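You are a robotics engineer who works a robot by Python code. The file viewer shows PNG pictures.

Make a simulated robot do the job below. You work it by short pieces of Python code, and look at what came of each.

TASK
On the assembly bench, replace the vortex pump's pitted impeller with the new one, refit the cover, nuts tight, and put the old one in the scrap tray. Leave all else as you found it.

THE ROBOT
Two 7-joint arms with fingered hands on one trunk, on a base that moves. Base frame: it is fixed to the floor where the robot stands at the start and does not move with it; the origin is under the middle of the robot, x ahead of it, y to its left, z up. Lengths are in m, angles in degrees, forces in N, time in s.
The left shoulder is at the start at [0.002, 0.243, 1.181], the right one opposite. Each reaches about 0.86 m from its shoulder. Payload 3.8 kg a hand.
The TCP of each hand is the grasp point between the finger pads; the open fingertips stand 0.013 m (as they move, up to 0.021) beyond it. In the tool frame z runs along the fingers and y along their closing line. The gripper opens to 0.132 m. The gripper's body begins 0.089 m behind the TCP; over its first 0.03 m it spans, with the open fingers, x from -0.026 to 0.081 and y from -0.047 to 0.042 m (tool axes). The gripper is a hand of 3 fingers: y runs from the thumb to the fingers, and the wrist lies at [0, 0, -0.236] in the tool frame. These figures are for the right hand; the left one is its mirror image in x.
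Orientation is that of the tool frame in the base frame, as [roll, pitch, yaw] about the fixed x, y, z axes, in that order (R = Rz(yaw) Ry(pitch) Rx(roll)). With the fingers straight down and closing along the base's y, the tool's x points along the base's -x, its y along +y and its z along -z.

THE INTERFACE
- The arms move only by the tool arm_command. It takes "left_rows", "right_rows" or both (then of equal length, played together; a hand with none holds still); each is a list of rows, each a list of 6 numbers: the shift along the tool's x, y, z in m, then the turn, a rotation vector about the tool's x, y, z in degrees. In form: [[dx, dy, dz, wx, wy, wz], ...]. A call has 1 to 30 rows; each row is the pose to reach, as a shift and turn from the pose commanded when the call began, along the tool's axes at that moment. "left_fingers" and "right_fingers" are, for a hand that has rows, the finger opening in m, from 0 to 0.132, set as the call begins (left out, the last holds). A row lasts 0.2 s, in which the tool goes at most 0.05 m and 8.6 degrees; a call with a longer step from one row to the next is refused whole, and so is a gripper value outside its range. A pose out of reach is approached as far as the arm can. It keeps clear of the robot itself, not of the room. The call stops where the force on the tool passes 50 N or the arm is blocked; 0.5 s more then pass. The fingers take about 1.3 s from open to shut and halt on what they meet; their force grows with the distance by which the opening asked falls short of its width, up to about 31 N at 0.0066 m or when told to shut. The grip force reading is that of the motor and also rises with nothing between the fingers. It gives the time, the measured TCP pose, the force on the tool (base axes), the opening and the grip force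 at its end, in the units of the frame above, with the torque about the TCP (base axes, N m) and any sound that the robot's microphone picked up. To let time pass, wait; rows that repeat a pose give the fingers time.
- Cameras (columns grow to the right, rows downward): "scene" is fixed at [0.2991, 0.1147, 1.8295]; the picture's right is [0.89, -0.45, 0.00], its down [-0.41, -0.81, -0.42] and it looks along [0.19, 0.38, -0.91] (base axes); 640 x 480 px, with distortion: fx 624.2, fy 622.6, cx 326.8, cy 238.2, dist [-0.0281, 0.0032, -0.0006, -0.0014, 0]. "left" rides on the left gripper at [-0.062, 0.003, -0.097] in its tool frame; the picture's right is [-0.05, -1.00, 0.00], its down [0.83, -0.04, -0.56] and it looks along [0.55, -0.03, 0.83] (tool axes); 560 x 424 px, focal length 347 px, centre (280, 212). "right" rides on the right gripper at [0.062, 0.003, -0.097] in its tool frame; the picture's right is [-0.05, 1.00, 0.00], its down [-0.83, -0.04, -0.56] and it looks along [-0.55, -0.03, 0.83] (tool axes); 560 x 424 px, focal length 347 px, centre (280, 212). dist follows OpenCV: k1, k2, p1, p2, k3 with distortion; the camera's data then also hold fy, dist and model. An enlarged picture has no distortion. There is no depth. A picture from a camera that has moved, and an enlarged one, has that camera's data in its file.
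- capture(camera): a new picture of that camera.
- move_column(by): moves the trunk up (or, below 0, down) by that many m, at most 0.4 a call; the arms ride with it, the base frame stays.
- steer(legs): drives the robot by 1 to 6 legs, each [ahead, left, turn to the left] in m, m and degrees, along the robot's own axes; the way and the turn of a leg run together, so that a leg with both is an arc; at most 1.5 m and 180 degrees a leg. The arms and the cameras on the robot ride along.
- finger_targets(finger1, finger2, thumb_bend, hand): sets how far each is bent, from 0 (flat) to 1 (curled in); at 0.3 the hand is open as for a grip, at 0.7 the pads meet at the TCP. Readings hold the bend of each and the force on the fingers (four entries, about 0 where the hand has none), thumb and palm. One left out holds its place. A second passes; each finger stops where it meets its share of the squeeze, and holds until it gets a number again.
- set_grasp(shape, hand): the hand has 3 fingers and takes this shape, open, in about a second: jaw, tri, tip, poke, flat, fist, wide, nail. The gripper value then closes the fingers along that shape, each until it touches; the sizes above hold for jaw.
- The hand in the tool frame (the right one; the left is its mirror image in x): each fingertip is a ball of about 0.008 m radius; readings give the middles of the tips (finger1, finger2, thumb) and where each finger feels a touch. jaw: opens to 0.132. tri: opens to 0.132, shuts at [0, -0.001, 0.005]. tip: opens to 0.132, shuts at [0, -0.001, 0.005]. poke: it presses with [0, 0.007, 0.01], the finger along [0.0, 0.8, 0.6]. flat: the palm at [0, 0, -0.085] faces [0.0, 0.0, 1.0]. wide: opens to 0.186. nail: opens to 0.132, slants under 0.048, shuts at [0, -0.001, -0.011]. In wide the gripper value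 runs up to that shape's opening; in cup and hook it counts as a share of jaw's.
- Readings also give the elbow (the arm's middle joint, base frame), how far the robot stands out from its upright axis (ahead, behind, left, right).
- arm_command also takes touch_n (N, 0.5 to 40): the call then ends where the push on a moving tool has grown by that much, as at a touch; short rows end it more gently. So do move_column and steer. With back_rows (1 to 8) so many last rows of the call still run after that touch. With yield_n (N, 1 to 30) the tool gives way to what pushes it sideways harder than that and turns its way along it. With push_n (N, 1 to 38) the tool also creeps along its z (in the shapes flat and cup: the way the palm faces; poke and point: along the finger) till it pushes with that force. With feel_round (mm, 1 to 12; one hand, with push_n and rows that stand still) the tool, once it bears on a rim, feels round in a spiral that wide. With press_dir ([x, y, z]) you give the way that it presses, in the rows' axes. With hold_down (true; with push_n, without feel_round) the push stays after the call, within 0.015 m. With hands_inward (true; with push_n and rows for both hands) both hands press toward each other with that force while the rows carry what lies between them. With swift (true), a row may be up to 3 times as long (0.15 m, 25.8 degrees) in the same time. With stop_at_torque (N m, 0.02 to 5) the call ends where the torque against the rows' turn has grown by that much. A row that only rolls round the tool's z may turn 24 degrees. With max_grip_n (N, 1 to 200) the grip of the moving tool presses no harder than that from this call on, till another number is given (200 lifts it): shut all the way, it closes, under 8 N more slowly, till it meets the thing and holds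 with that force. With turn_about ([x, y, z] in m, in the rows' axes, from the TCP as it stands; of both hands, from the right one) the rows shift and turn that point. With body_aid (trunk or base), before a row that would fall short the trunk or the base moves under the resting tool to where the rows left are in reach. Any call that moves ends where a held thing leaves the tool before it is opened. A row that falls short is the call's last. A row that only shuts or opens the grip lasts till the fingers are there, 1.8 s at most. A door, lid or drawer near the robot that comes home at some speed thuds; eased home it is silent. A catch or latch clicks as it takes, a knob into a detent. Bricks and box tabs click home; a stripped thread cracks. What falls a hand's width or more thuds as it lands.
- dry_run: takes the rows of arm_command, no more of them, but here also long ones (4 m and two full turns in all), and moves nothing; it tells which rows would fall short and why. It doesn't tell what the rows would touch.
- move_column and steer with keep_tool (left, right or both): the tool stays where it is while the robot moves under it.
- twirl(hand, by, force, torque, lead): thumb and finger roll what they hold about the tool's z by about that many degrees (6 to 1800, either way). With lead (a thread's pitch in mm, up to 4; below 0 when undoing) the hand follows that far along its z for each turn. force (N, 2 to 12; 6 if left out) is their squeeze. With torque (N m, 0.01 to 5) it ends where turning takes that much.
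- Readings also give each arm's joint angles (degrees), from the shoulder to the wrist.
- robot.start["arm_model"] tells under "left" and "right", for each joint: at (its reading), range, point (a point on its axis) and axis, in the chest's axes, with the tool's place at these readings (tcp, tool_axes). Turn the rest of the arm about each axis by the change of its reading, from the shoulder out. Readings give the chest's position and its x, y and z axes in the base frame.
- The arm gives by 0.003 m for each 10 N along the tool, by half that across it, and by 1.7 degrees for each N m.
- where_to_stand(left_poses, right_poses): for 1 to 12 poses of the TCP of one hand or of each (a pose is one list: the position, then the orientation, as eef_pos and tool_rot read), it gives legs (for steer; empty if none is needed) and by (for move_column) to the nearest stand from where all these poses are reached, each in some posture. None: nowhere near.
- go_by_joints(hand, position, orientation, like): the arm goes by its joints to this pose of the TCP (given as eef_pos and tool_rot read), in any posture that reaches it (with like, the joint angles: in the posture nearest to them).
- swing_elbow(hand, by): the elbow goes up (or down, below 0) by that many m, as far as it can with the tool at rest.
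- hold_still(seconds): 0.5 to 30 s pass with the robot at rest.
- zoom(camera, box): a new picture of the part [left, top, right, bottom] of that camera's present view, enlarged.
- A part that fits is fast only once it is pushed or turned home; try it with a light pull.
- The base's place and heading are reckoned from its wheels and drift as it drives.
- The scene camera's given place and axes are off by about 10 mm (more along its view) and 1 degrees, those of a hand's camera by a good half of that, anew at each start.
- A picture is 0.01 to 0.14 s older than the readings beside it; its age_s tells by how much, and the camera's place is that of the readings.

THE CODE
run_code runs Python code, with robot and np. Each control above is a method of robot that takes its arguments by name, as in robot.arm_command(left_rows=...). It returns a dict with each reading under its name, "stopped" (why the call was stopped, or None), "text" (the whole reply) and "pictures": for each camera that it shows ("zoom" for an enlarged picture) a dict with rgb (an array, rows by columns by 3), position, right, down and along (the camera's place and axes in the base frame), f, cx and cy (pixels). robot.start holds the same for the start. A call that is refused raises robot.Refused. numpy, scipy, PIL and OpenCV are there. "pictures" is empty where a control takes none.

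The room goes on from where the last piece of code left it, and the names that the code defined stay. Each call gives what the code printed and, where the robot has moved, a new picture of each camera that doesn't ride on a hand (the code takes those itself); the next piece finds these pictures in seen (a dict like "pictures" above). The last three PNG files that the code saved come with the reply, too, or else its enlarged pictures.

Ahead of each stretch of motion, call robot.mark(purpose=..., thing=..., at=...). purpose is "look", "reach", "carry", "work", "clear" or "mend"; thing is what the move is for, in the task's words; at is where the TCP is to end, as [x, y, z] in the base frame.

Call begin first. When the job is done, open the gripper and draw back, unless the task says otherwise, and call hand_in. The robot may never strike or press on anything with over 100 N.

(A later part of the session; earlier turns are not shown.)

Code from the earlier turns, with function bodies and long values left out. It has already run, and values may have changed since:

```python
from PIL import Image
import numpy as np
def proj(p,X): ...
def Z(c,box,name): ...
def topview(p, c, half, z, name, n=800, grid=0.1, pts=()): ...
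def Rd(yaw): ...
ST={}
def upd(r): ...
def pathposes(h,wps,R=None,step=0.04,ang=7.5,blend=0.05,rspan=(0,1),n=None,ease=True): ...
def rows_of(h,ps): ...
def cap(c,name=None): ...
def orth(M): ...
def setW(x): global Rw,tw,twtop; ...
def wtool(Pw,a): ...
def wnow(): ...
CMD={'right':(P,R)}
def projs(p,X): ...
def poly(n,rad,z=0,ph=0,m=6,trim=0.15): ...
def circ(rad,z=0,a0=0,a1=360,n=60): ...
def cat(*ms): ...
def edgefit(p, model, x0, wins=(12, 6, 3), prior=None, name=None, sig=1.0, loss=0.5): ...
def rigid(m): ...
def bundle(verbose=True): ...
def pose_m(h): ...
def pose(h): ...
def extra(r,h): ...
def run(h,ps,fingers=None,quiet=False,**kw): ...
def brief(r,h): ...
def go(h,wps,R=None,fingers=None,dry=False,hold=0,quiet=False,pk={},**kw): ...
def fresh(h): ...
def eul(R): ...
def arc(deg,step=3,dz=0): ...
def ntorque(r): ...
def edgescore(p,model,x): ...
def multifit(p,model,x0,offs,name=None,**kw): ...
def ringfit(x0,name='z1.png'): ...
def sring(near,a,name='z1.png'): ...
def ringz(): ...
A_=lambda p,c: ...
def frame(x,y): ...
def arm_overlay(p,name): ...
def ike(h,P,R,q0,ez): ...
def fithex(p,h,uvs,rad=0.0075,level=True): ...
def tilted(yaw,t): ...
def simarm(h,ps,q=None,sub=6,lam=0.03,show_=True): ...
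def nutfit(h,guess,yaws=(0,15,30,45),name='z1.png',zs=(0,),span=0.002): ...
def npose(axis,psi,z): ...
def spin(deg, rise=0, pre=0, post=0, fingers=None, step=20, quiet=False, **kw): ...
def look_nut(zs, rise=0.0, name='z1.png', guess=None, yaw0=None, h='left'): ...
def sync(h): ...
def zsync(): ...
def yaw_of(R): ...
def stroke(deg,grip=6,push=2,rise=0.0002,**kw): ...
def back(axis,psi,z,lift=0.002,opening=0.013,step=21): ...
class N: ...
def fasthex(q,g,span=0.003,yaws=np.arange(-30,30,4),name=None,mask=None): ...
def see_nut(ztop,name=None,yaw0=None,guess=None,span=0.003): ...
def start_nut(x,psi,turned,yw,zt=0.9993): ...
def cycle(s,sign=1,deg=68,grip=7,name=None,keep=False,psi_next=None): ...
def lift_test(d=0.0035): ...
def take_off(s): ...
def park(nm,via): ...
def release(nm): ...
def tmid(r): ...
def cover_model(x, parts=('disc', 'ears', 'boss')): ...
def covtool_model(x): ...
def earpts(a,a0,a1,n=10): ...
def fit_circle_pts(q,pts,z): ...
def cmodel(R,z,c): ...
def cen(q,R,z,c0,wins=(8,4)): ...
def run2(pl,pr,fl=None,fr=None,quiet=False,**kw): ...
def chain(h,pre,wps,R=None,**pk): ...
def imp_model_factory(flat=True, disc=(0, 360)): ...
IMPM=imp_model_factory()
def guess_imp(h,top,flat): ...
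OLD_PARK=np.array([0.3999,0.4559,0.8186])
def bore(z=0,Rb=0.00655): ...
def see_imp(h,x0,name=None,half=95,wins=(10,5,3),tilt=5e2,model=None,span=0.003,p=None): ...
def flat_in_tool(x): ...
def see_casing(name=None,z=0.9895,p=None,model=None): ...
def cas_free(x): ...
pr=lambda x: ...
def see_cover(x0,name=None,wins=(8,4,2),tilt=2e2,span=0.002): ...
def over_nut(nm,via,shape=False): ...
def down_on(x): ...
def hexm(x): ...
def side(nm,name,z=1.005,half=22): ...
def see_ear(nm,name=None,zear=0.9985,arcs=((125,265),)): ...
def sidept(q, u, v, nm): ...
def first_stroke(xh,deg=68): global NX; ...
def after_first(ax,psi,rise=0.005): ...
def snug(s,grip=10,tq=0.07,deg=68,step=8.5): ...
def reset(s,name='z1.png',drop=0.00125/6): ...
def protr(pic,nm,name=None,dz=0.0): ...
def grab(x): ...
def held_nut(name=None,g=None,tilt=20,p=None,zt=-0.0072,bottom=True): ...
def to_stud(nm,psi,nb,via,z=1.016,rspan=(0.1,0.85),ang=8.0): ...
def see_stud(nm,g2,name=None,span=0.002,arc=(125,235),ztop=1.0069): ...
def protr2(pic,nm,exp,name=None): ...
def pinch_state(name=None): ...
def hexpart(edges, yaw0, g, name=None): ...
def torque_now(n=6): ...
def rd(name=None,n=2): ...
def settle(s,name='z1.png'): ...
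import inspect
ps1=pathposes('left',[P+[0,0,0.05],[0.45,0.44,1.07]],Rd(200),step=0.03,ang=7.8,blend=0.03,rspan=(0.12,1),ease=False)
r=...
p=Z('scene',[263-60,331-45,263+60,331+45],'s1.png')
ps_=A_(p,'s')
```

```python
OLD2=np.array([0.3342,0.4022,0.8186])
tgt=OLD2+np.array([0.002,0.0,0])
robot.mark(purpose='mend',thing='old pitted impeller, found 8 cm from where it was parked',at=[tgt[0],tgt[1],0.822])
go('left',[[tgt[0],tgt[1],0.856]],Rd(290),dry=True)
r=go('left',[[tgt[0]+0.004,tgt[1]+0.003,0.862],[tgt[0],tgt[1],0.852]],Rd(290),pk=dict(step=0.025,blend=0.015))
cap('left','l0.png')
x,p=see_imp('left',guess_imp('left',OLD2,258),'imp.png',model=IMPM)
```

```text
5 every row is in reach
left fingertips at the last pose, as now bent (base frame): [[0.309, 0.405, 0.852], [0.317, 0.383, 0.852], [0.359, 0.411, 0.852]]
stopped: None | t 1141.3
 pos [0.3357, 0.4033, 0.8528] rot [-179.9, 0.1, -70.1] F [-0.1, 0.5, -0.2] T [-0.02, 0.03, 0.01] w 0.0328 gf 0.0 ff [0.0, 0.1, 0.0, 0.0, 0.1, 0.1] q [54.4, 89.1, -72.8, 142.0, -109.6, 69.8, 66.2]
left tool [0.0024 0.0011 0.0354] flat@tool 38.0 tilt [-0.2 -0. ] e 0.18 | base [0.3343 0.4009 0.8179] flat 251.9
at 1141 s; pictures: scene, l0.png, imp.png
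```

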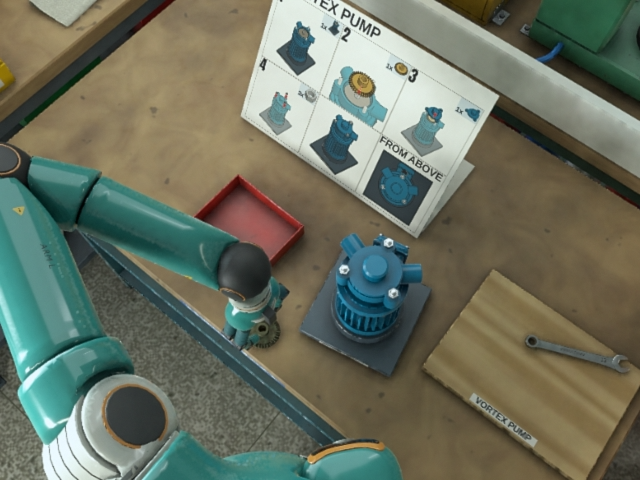

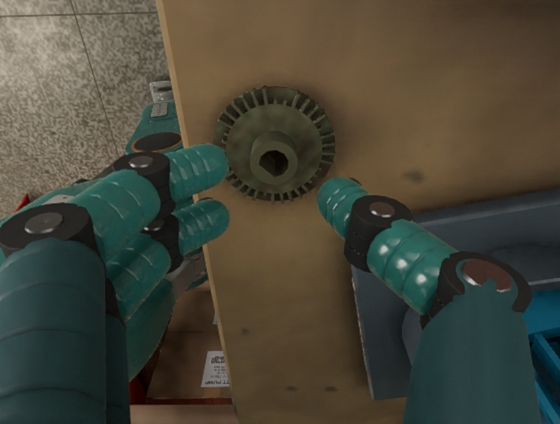

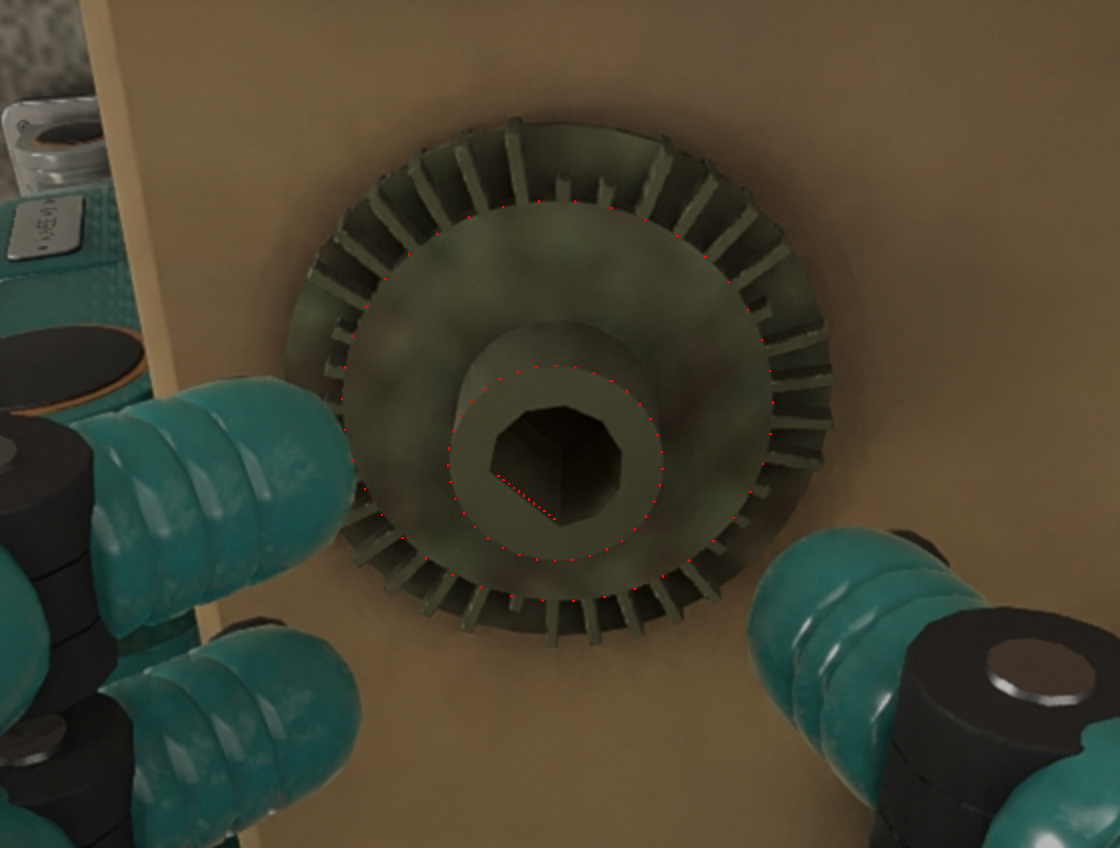

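```python
P,R=CMD['left']
d=R@np.array([x[0]-0.0005,x[1]-0.002,0])
robot.mark(purpose='reach',thing='old pitted impeller',at=(P+d+[0,0,-0.032]).tolist())
ps=[(P+d+[0,0,-z],R) for z in (0.008,0.016,0.022,0.026,0.029,0.0315,0.0335,0.035)]
r=run('left',ps,touch_n=2.5)
print(CMD['left'][0], r['left_touch'] if 'left_touch' in r else None)
P,R=CMD['left']
x,p=see_imp('left',guess_imp('left',[0.3343,0.4009,0.8179],252),'imp.png',model=IMPM)
```

```text
stopped: stopped in row 8 (left hand): the force on the tool changed by as much as was asked; the commanded pose now lies on the row's line, as far along as the tool got | t 1143.7
 pos [0.3375, 0.4015, 0.8239] rot [-179.9, 0.1, -70.1] F [0.3, -0.5, 0.4] T [-0.02, 0.04, 0.01] w 0.0328 gf 0.0 ff [0.1, 0.1, 0.0, 0.1, 0.1, 0.0] q [53.0, 85.6, -76.5, 139.5, -114.9, 68.1, 67.8]
[0.3377 0.4008 0.8239] None
left tool [-0.0004  0.0015  0.0069] flat@tool 34.7 tilt [-0.4 -0. ] e 0.18 | base [0.3351 0.4009 0.8177] flat 255.2
at 1144 s; pictures: scene, imp.png
```

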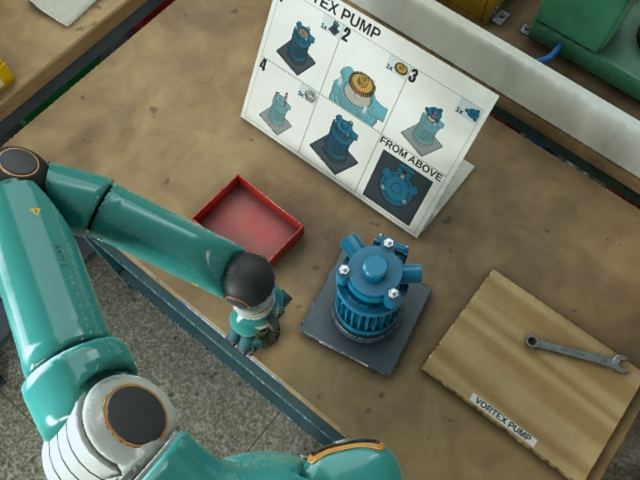

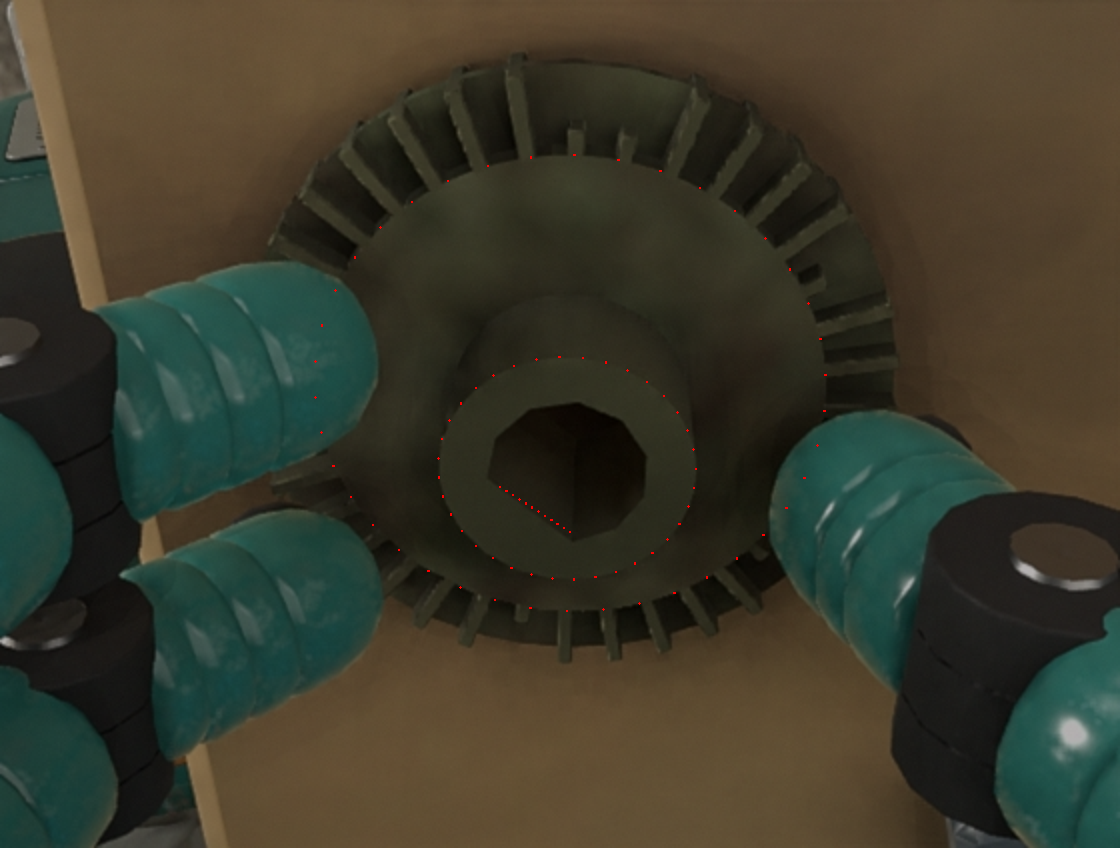

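```python
P,R=CMD['left']
P1=P+[0,0,-0.003]+R@np.array([-0.0006,0,0])
robot.mark(purpose='reach',thing='old pitted impeller',at=P1.tolist())
r=run('left',[(P1,R)]*6,fingers=0.0,max_grip_n=8)
print(r.get('left_touch'),r['left_fingertips'])
x,p=see_imp('left',guess_imp('left',[0.3351,0.4009,0.8177],255),'imp.png',model=IMPM)
```

```text
stopped: None | t 1145.4
 pos [0.3373, 0.4026, 0.8227] rot [-179.9, 0.2, -70.1] F [-0.4, 1.5, 0.3] T [0.04, -0.01, 0.0] w 0.014 gf 6.2 ff [3.0, 2.2, 0.0, 0.1, 4.7, 0.1] q [52.9, 85.5, -76.5, 139.2, -114.9, 68.0, 67.6]
  > left_mean force [-0.01, 0.06, 0.13]
[[-0.0083, 0.0099, 0.0046], [0.0074, 0.0075, 0.0053], [-0.0004, -0.0083, 0.0041]] [[-0.0124, 0.0159, 0.0044], [0.0118, 0.0118, 0.0047], [-0.0002, -0.015, 0.0037]]
left tool [0.0001 0.0031 0.0054] flat@tool 39.4 tilt [-0.4 -0. ] e 0.29 | base [0.3349 0.4011 0.8189] flat 250.5
at 1145 s; pictures: scene, imp.png
```

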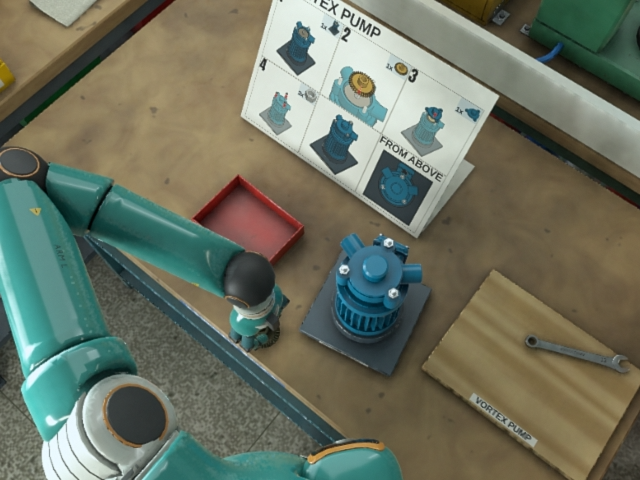

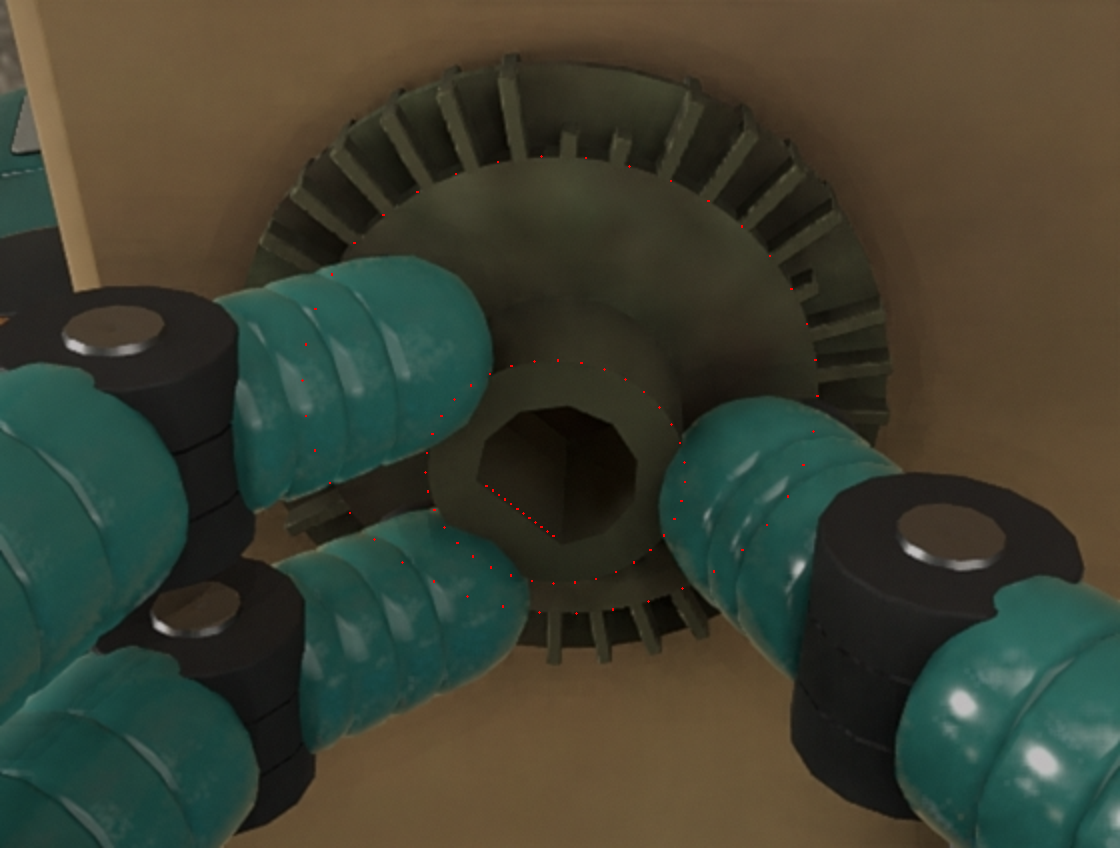

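```python
P,R=CMD['left']
robot.mark(purpose='mend',thing='old pitted impeller, grip too shallow',at=(P+[0,0,-0.001]).tolist())
r=run('left',[(P,R),(P+[0,0,-0.001],R),(P+[0,0,-0.002],R),(P+[0,0,-0.002],R)],fingers=0.022)
print(r.get('left_touch'),r['left_fingertips'])
x,p=see_imp('left',guess_imp('left',[0.3351,0.4009,0.8177],255),'imp.png',model=IMPM)
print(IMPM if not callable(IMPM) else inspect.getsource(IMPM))
```

```text
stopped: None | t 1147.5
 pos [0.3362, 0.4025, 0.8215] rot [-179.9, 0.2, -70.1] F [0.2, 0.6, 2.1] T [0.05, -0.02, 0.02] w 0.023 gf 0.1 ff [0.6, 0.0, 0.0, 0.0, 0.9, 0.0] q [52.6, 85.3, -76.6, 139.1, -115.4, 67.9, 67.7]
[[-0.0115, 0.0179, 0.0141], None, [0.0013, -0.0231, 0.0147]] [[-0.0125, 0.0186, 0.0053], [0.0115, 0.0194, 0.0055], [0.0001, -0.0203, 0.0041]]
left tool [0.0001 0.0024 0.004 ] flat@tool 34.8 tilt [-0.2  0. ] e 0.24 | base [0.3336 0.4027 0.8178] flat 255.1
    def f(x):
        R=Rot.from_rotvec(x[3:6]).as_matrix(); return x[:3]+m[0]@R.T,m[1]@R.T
at 1148 s; pictures: scene, imp.png
```

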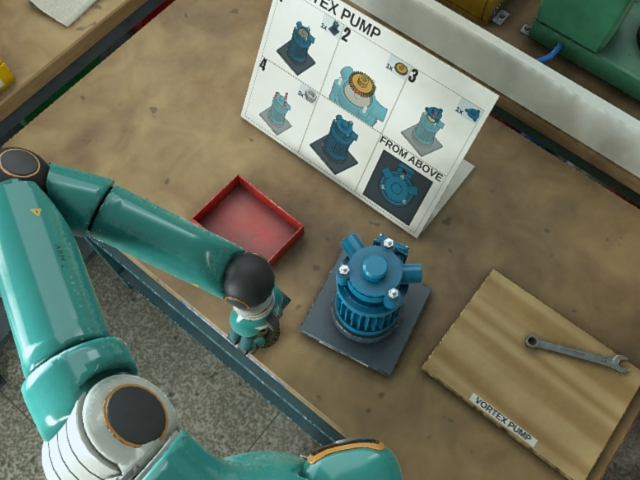

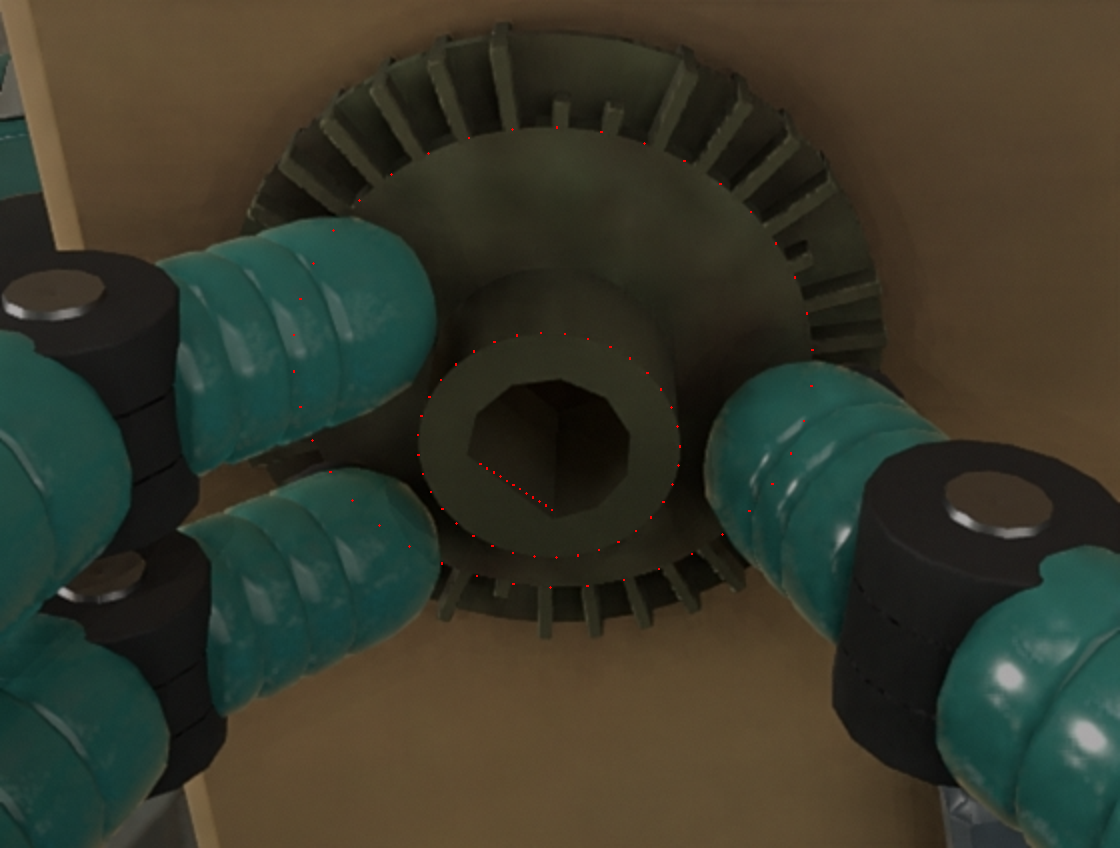

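```python
P,R=CMD['left']
robot.mark(purpose='reach',thing='old pitted impeller',at=P.tolist())
r=run('left',[(P,R)]*5,fingers=0.0,max_grip_n=8)
print(r.get('left_touch'),r['left_fingertips'])
x,p=see_imp('left',guess_imp('left',[0.3341,0.402,0.8177],255),'imp.png',model=IMPM)
# tray measure from the scene camera
p=Z('scene',[180,160,320,290],'s1.png')
im=topview(A_(p,'s'),(0.39,0.58),0.12,0.829,'tv.png',n=800,grid=0.02)
```

```text
stopped: None | t 1149.0
 pos [0.3363, 0.4021, 0.8212] rot [-179.9, 0.1, -70.1] F [0.6, -0.6, 1.7] T [0.01, 0.01, 0.0] w 0.014 gf 7.9 ff [3.5, 2.8, 0.0, 0.0, 6.5, 0.1] q [52.6, 85.3, -76.6, 139.1, -115.4, 67.9, 67.7]
  > left_mean force [0.15, -0.03, 2.05]
[[-0.0076, 0.0111, 0.0059], [0.0073, 0.0068, 0.0062], [-0.0003, -0.0101, 0.0053]] [[-0.0122, 0.0156, 0.0052], [0.012, 0.0109, 0.0052], [-0.0007, -0.016, 0.0039]]
left tool [-0.0004  0.0022  0.0034] flat@tool 39.2 tilt [-0.3  0. ] e 0.32 | base [0.3335 0.4029 0.8181] flat 250.6
at 1149 s; pictures: scene, imp.png, s1.png, tv.png
```

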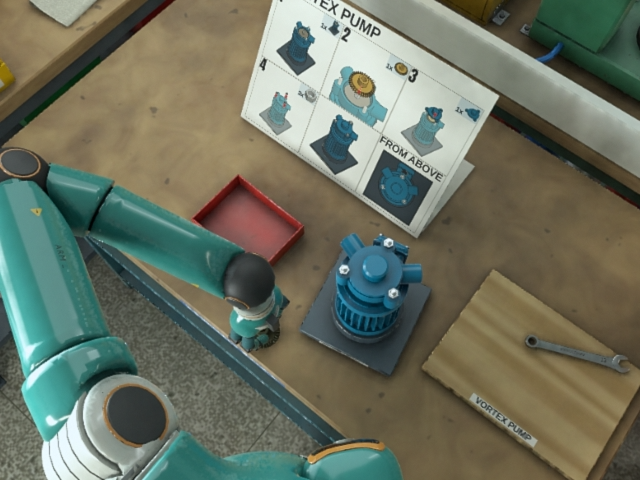

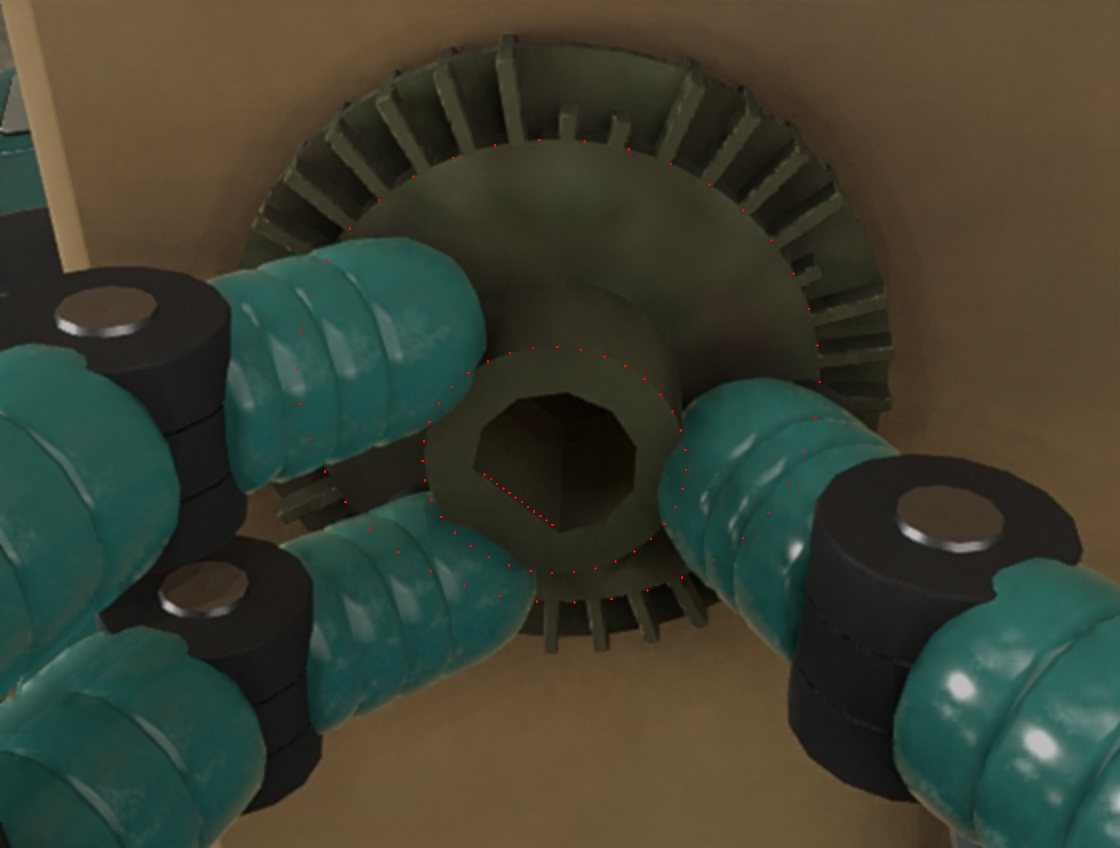

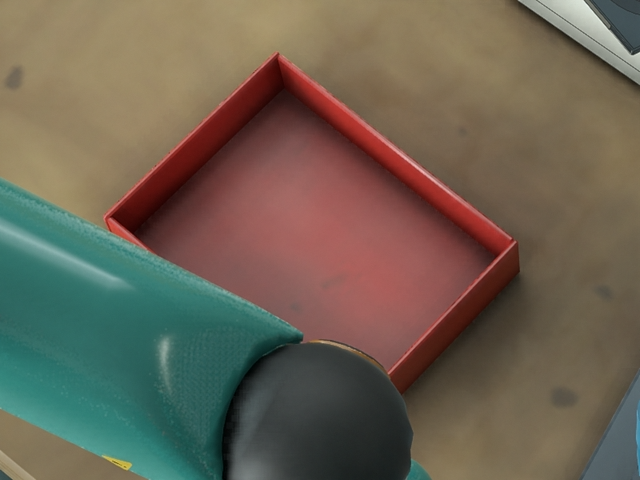

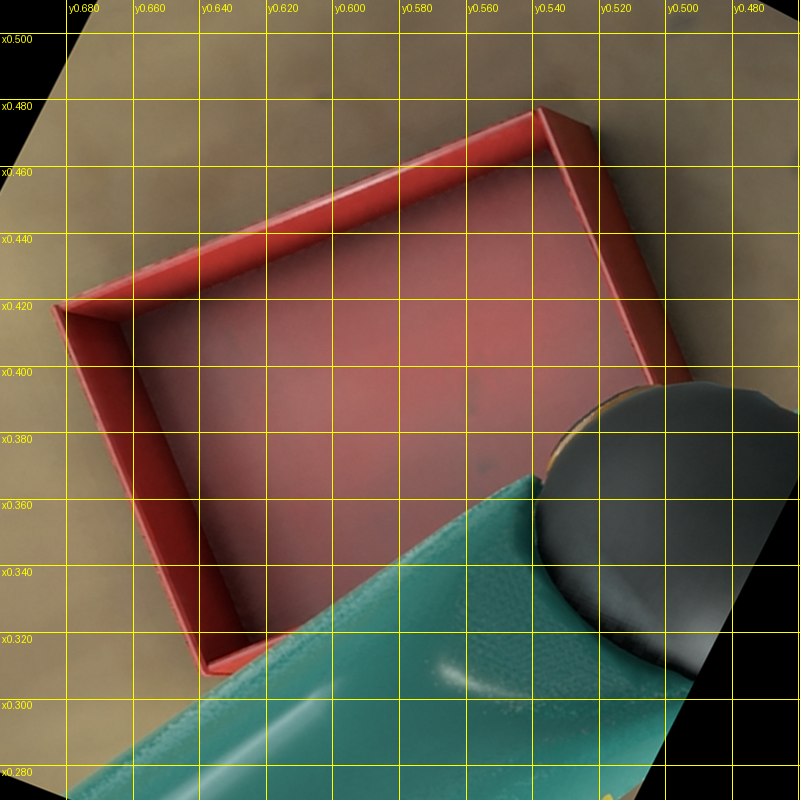

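```python
P,R=CMD['left']
TC=np.array([0.391,0.586])
robot.mark(purpose='carry',thing='old pitted impeller to the scrap tray',at=[TC[0],TC[1],0.824])
pre=[(P+[0,0,z],R) for z in (0.004,0.010,0.018)]
ps=chain('left',pre,[[P[0]+0.008,P[1]+0.006,0.882],[TC[0],TC[1],0.882],[TC[0],TC[1],0.842]],Rd(202),step=0.02,ang=7,blend=0.035,rspan=(0.1,0.85))
print(len(ps))
for a,b in ps: print(a.round(3),round(yaw_of(b)%360))
print(robot.dry_run(left_rows=rows_of('left',ps))['text'])
```

```text
22
[0.338 0.401 0.823] 290
[0.338 0.401 0.829] 290
[0.338 0.401 0.837] 290
[0.339 0.402 0.843] 290
[0.341 0.404 0.857] 290
[0.344 0.409 0.871] 285
[0.348 0.42  0.879] 278
[0.352 0.434 0.882] 272
[0.356 0.448 0.882] 265
[0.359 0.462 0.882] 258
[0.363 0.476 0.882] 251
[0.367 0.49  0.882] 245
[0.37  0.504 0.882] 238
[0.374 0.518 0.882] 231
[0.377 0.532 0.882] 224
[0.381 0.546 0.882] 218
[0.384 0.56  0.882] 211
[0.388 0.574 0.879] 204
[0.391 0.584 0.869] 202
[0.391 0.586 0.855] 202
[0.391 0.586 0.846] 202
[0.391 0.586 0.842] 202
every row is in reach
left fingertips at the last pose, as now bent (base frame): [[0.396, 0.604, 0.838], [0.375, 0.591, 0.838], [0.396, 0.571, 0.839]]
at 1149 s; pictures: scene
```

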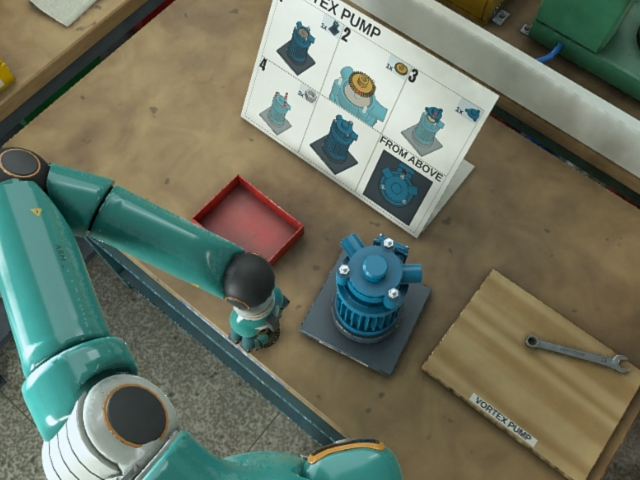

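```python
r=run('left',ps)
print(r.get('left_touch'))
cap('left','l0.png')
```

```text
stopped: None | t 1154.5
 pos [0.3904, 0.5861, 0.8426] rot [-179.8, 0.4, -157.9] F [-0.7, -0.6, -2.4] T [-0.01, -0.01, 0.02] w 0.0137 gf 7.7 ff [3.7, 3.0, 0.0, 0.1, 6.0, 0.1] q [57.6, 91.7, -73.7, 106.5, -90.7, 62.9, -62.1]
[[-0.0078, 0.0107, 0.0049], [0.0069, 0.0064, 0.0053], [-0.0016, -0.0091, 0.0041]]
at 1155 s; pictures: scene, l0.png
```

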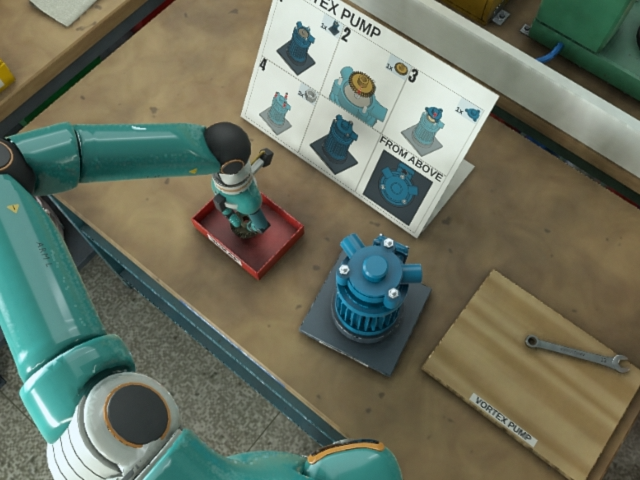

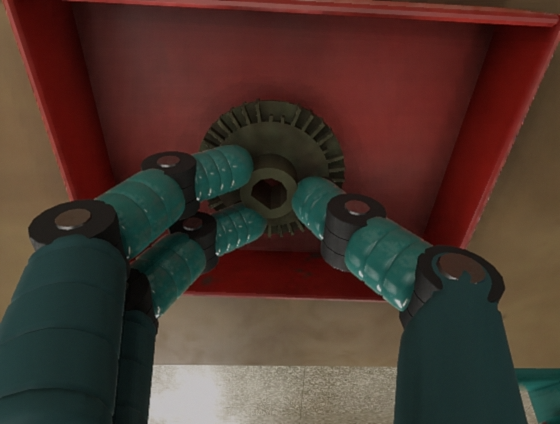

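```python
P,R=CMD['left']
robot.mark(purpose='carry',thing='old pitted impeller into the scrap tray',at=[TC[0],TC[1],0.824])
ps=[(P+[0,0,-z],R) for z in (0.005,0.009,0.012,0.0145,0.017,0.019,0.021,0.023)]
r=run('left',ps,touch_n=3.0)
print(CMD['left'][0],r.get('left_touch'))
cap('left','l0.png')
```

```text
stopped: stopped in row 8 (left hand): the force on the tool changed by as much as was asked; the commanded pose now lies on the row's line, as far along as the tool got | t 1156.6
 pos [0.389, 0.5847, 0.8237] rot [180.0, -0.4, -157.9] F [0.7, 0.3, 0.2] T [0.01, 0.0, 0.01] w 0.0137 gf 8.1 ff [4.1, 2.8, 0.0, 0.0, 6.5, 0.0] q [56.3, 89.7, -74.4, 105.0, -92.0, 61.8, -61.9]
[0.391  0.586  0.8237] [[-0.0087, 0.0104, 0.0051], [0.0067, 0.0065, 0.0043], [-0.0013, -0.0103, 0.0039]]
at 1157 s; pictures: scene, l0.png
```

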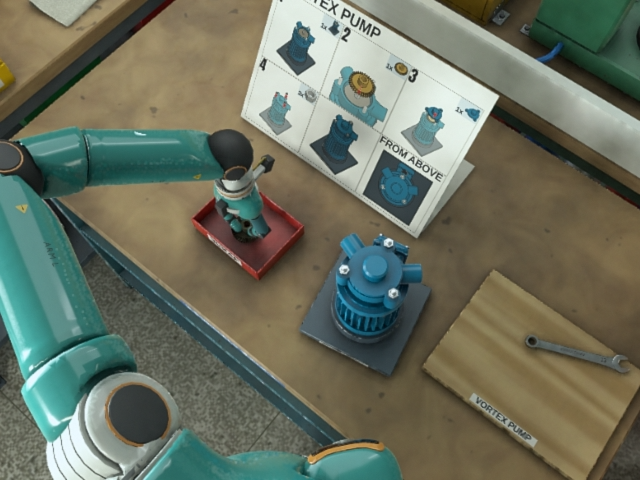

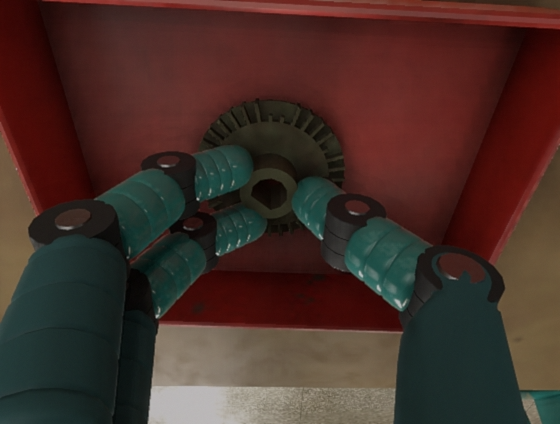

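```python
P,R=CMD['left']
END=[0.36,0.64,1.02]
robot.mark(purpose='clear',thing='old pitted impeller in the scrap tray',at=END)
pre=[(P+[0,0,0.0005],R),(P+[0,0,0.001],R),(P+[0,0,0.003],R),(P+[0,0,0.010],R)]
ps=chain('left',pre,[[P[0],P[1],0.92],END],R,step=0.035,blend=0.04)
print(robot.dry_run(left_rows=rows_of('left',ps))['text'])
r=run('left',ps,fingers=0.045,max_grip_n=200)
print(r.get('heard'))
Z('scene',[180,160,320,290],'s1.png')
Z('scene',[300,215,440,345],'s2.png')
cap('left','l0.png')
```

```text
every row is in reach
left fingertips at the last pose, as now bent (base frame): [[0.366, 0.659, 1.022], [0.346, 0.646, 1.022], [0.367, 0.626, 1.023]]
stopped: None | t 1161.1
 pos [0.3601, 0.6411, 1.0261] rot [-179.7, -0.5, -157.9] F [0.3, 0.6, -0.4] T [-0.02, -0.02, 0.02] w 0.0466 gf 0.1 ff [0.0, 0.0, 0.0, 0.0, 0.0, 0.0] q [67.8, 105.0, -61.6, 100.3, -74.1, 86.0, -77.8]
None
at 1161 s; pictures: scene, s1.png, s2.png, l0.png
```

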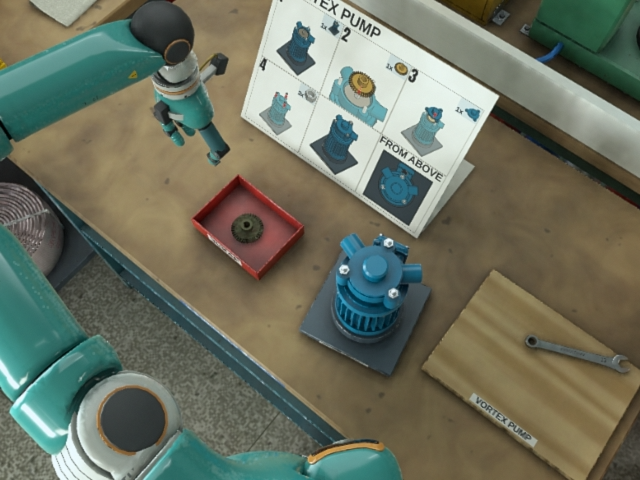

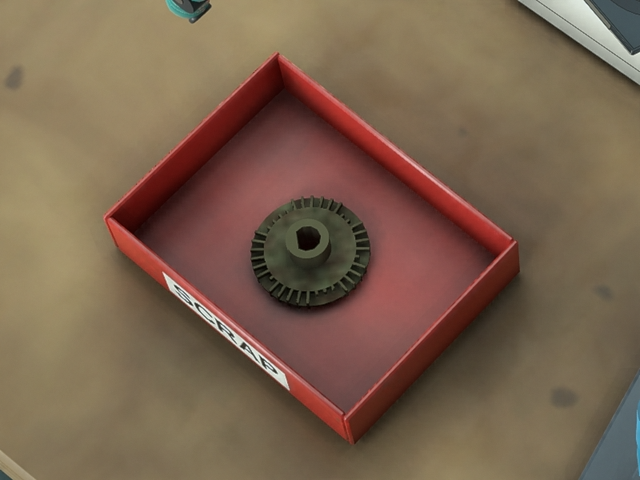

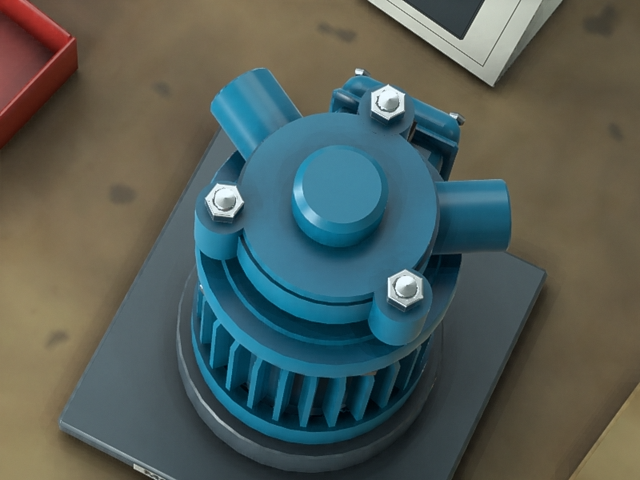

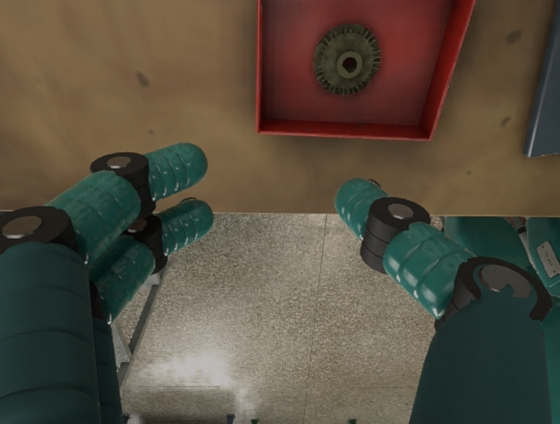

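```python
p0=robot.start['pictures']['scene']; p1=cap('scene')
print(p0['position'],p1['position'])
Image.fromarray(np.concatenate([p0['rgb'],p1['rgb']],1)).save('cmp.png')
rr=cap('right'); u,v=proj(A_(rr,'r'),np.array([0.507,0.357,0.985])); print(u,v)
p=robot.zoom(camera='right',box=[u-80,v-60,u+80,v+60])['pictures']['zoom']; Image.fromarray(p['rgb'][::-1,::-1]).save('sd.png')
Z('scene',[230,0,510,240],'bd.png')
print(ST['right_eef_pos'],ST['right_grip_width'],ST['right_wrist_force'],ST['left_eef_pos'],ST['left_grip_width'])
```

```text
[0.2991 0.1147 1.8295] [0.2991 0.1147 1.8295]
316.8285750682043 243.80545913758243
[0.7139, 0.0614, 1.1899] 0.0448 [0.3, -0.3, 0.2] [0.3601, 0.6411, 1.0261] 0.0466
at 1161 s; pictures: cmp.png, sd.png, bd.png
```

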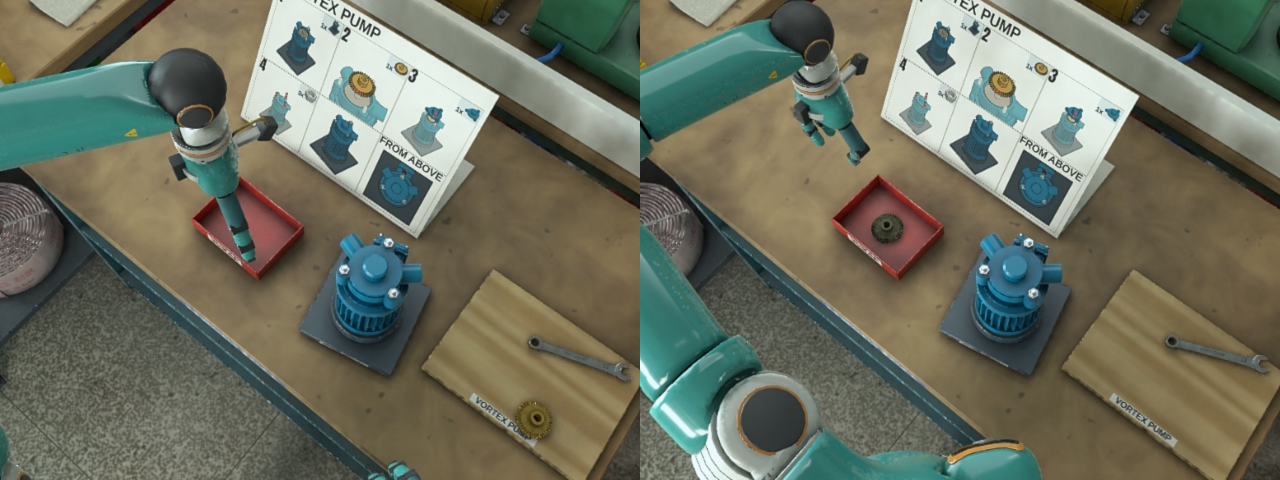

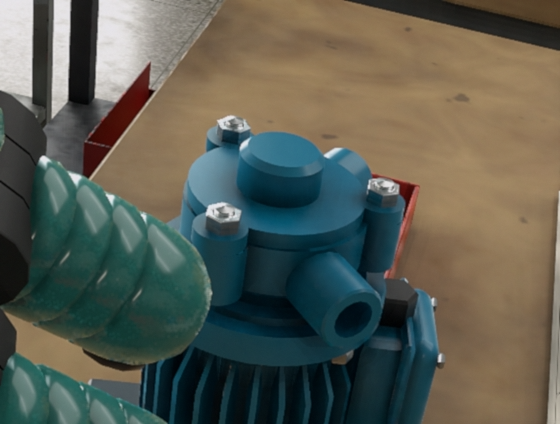

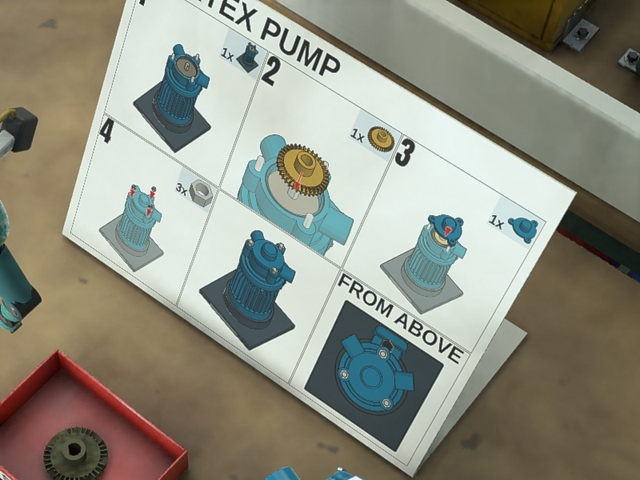

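Request:
hand_in()

```text
Handed in.
```

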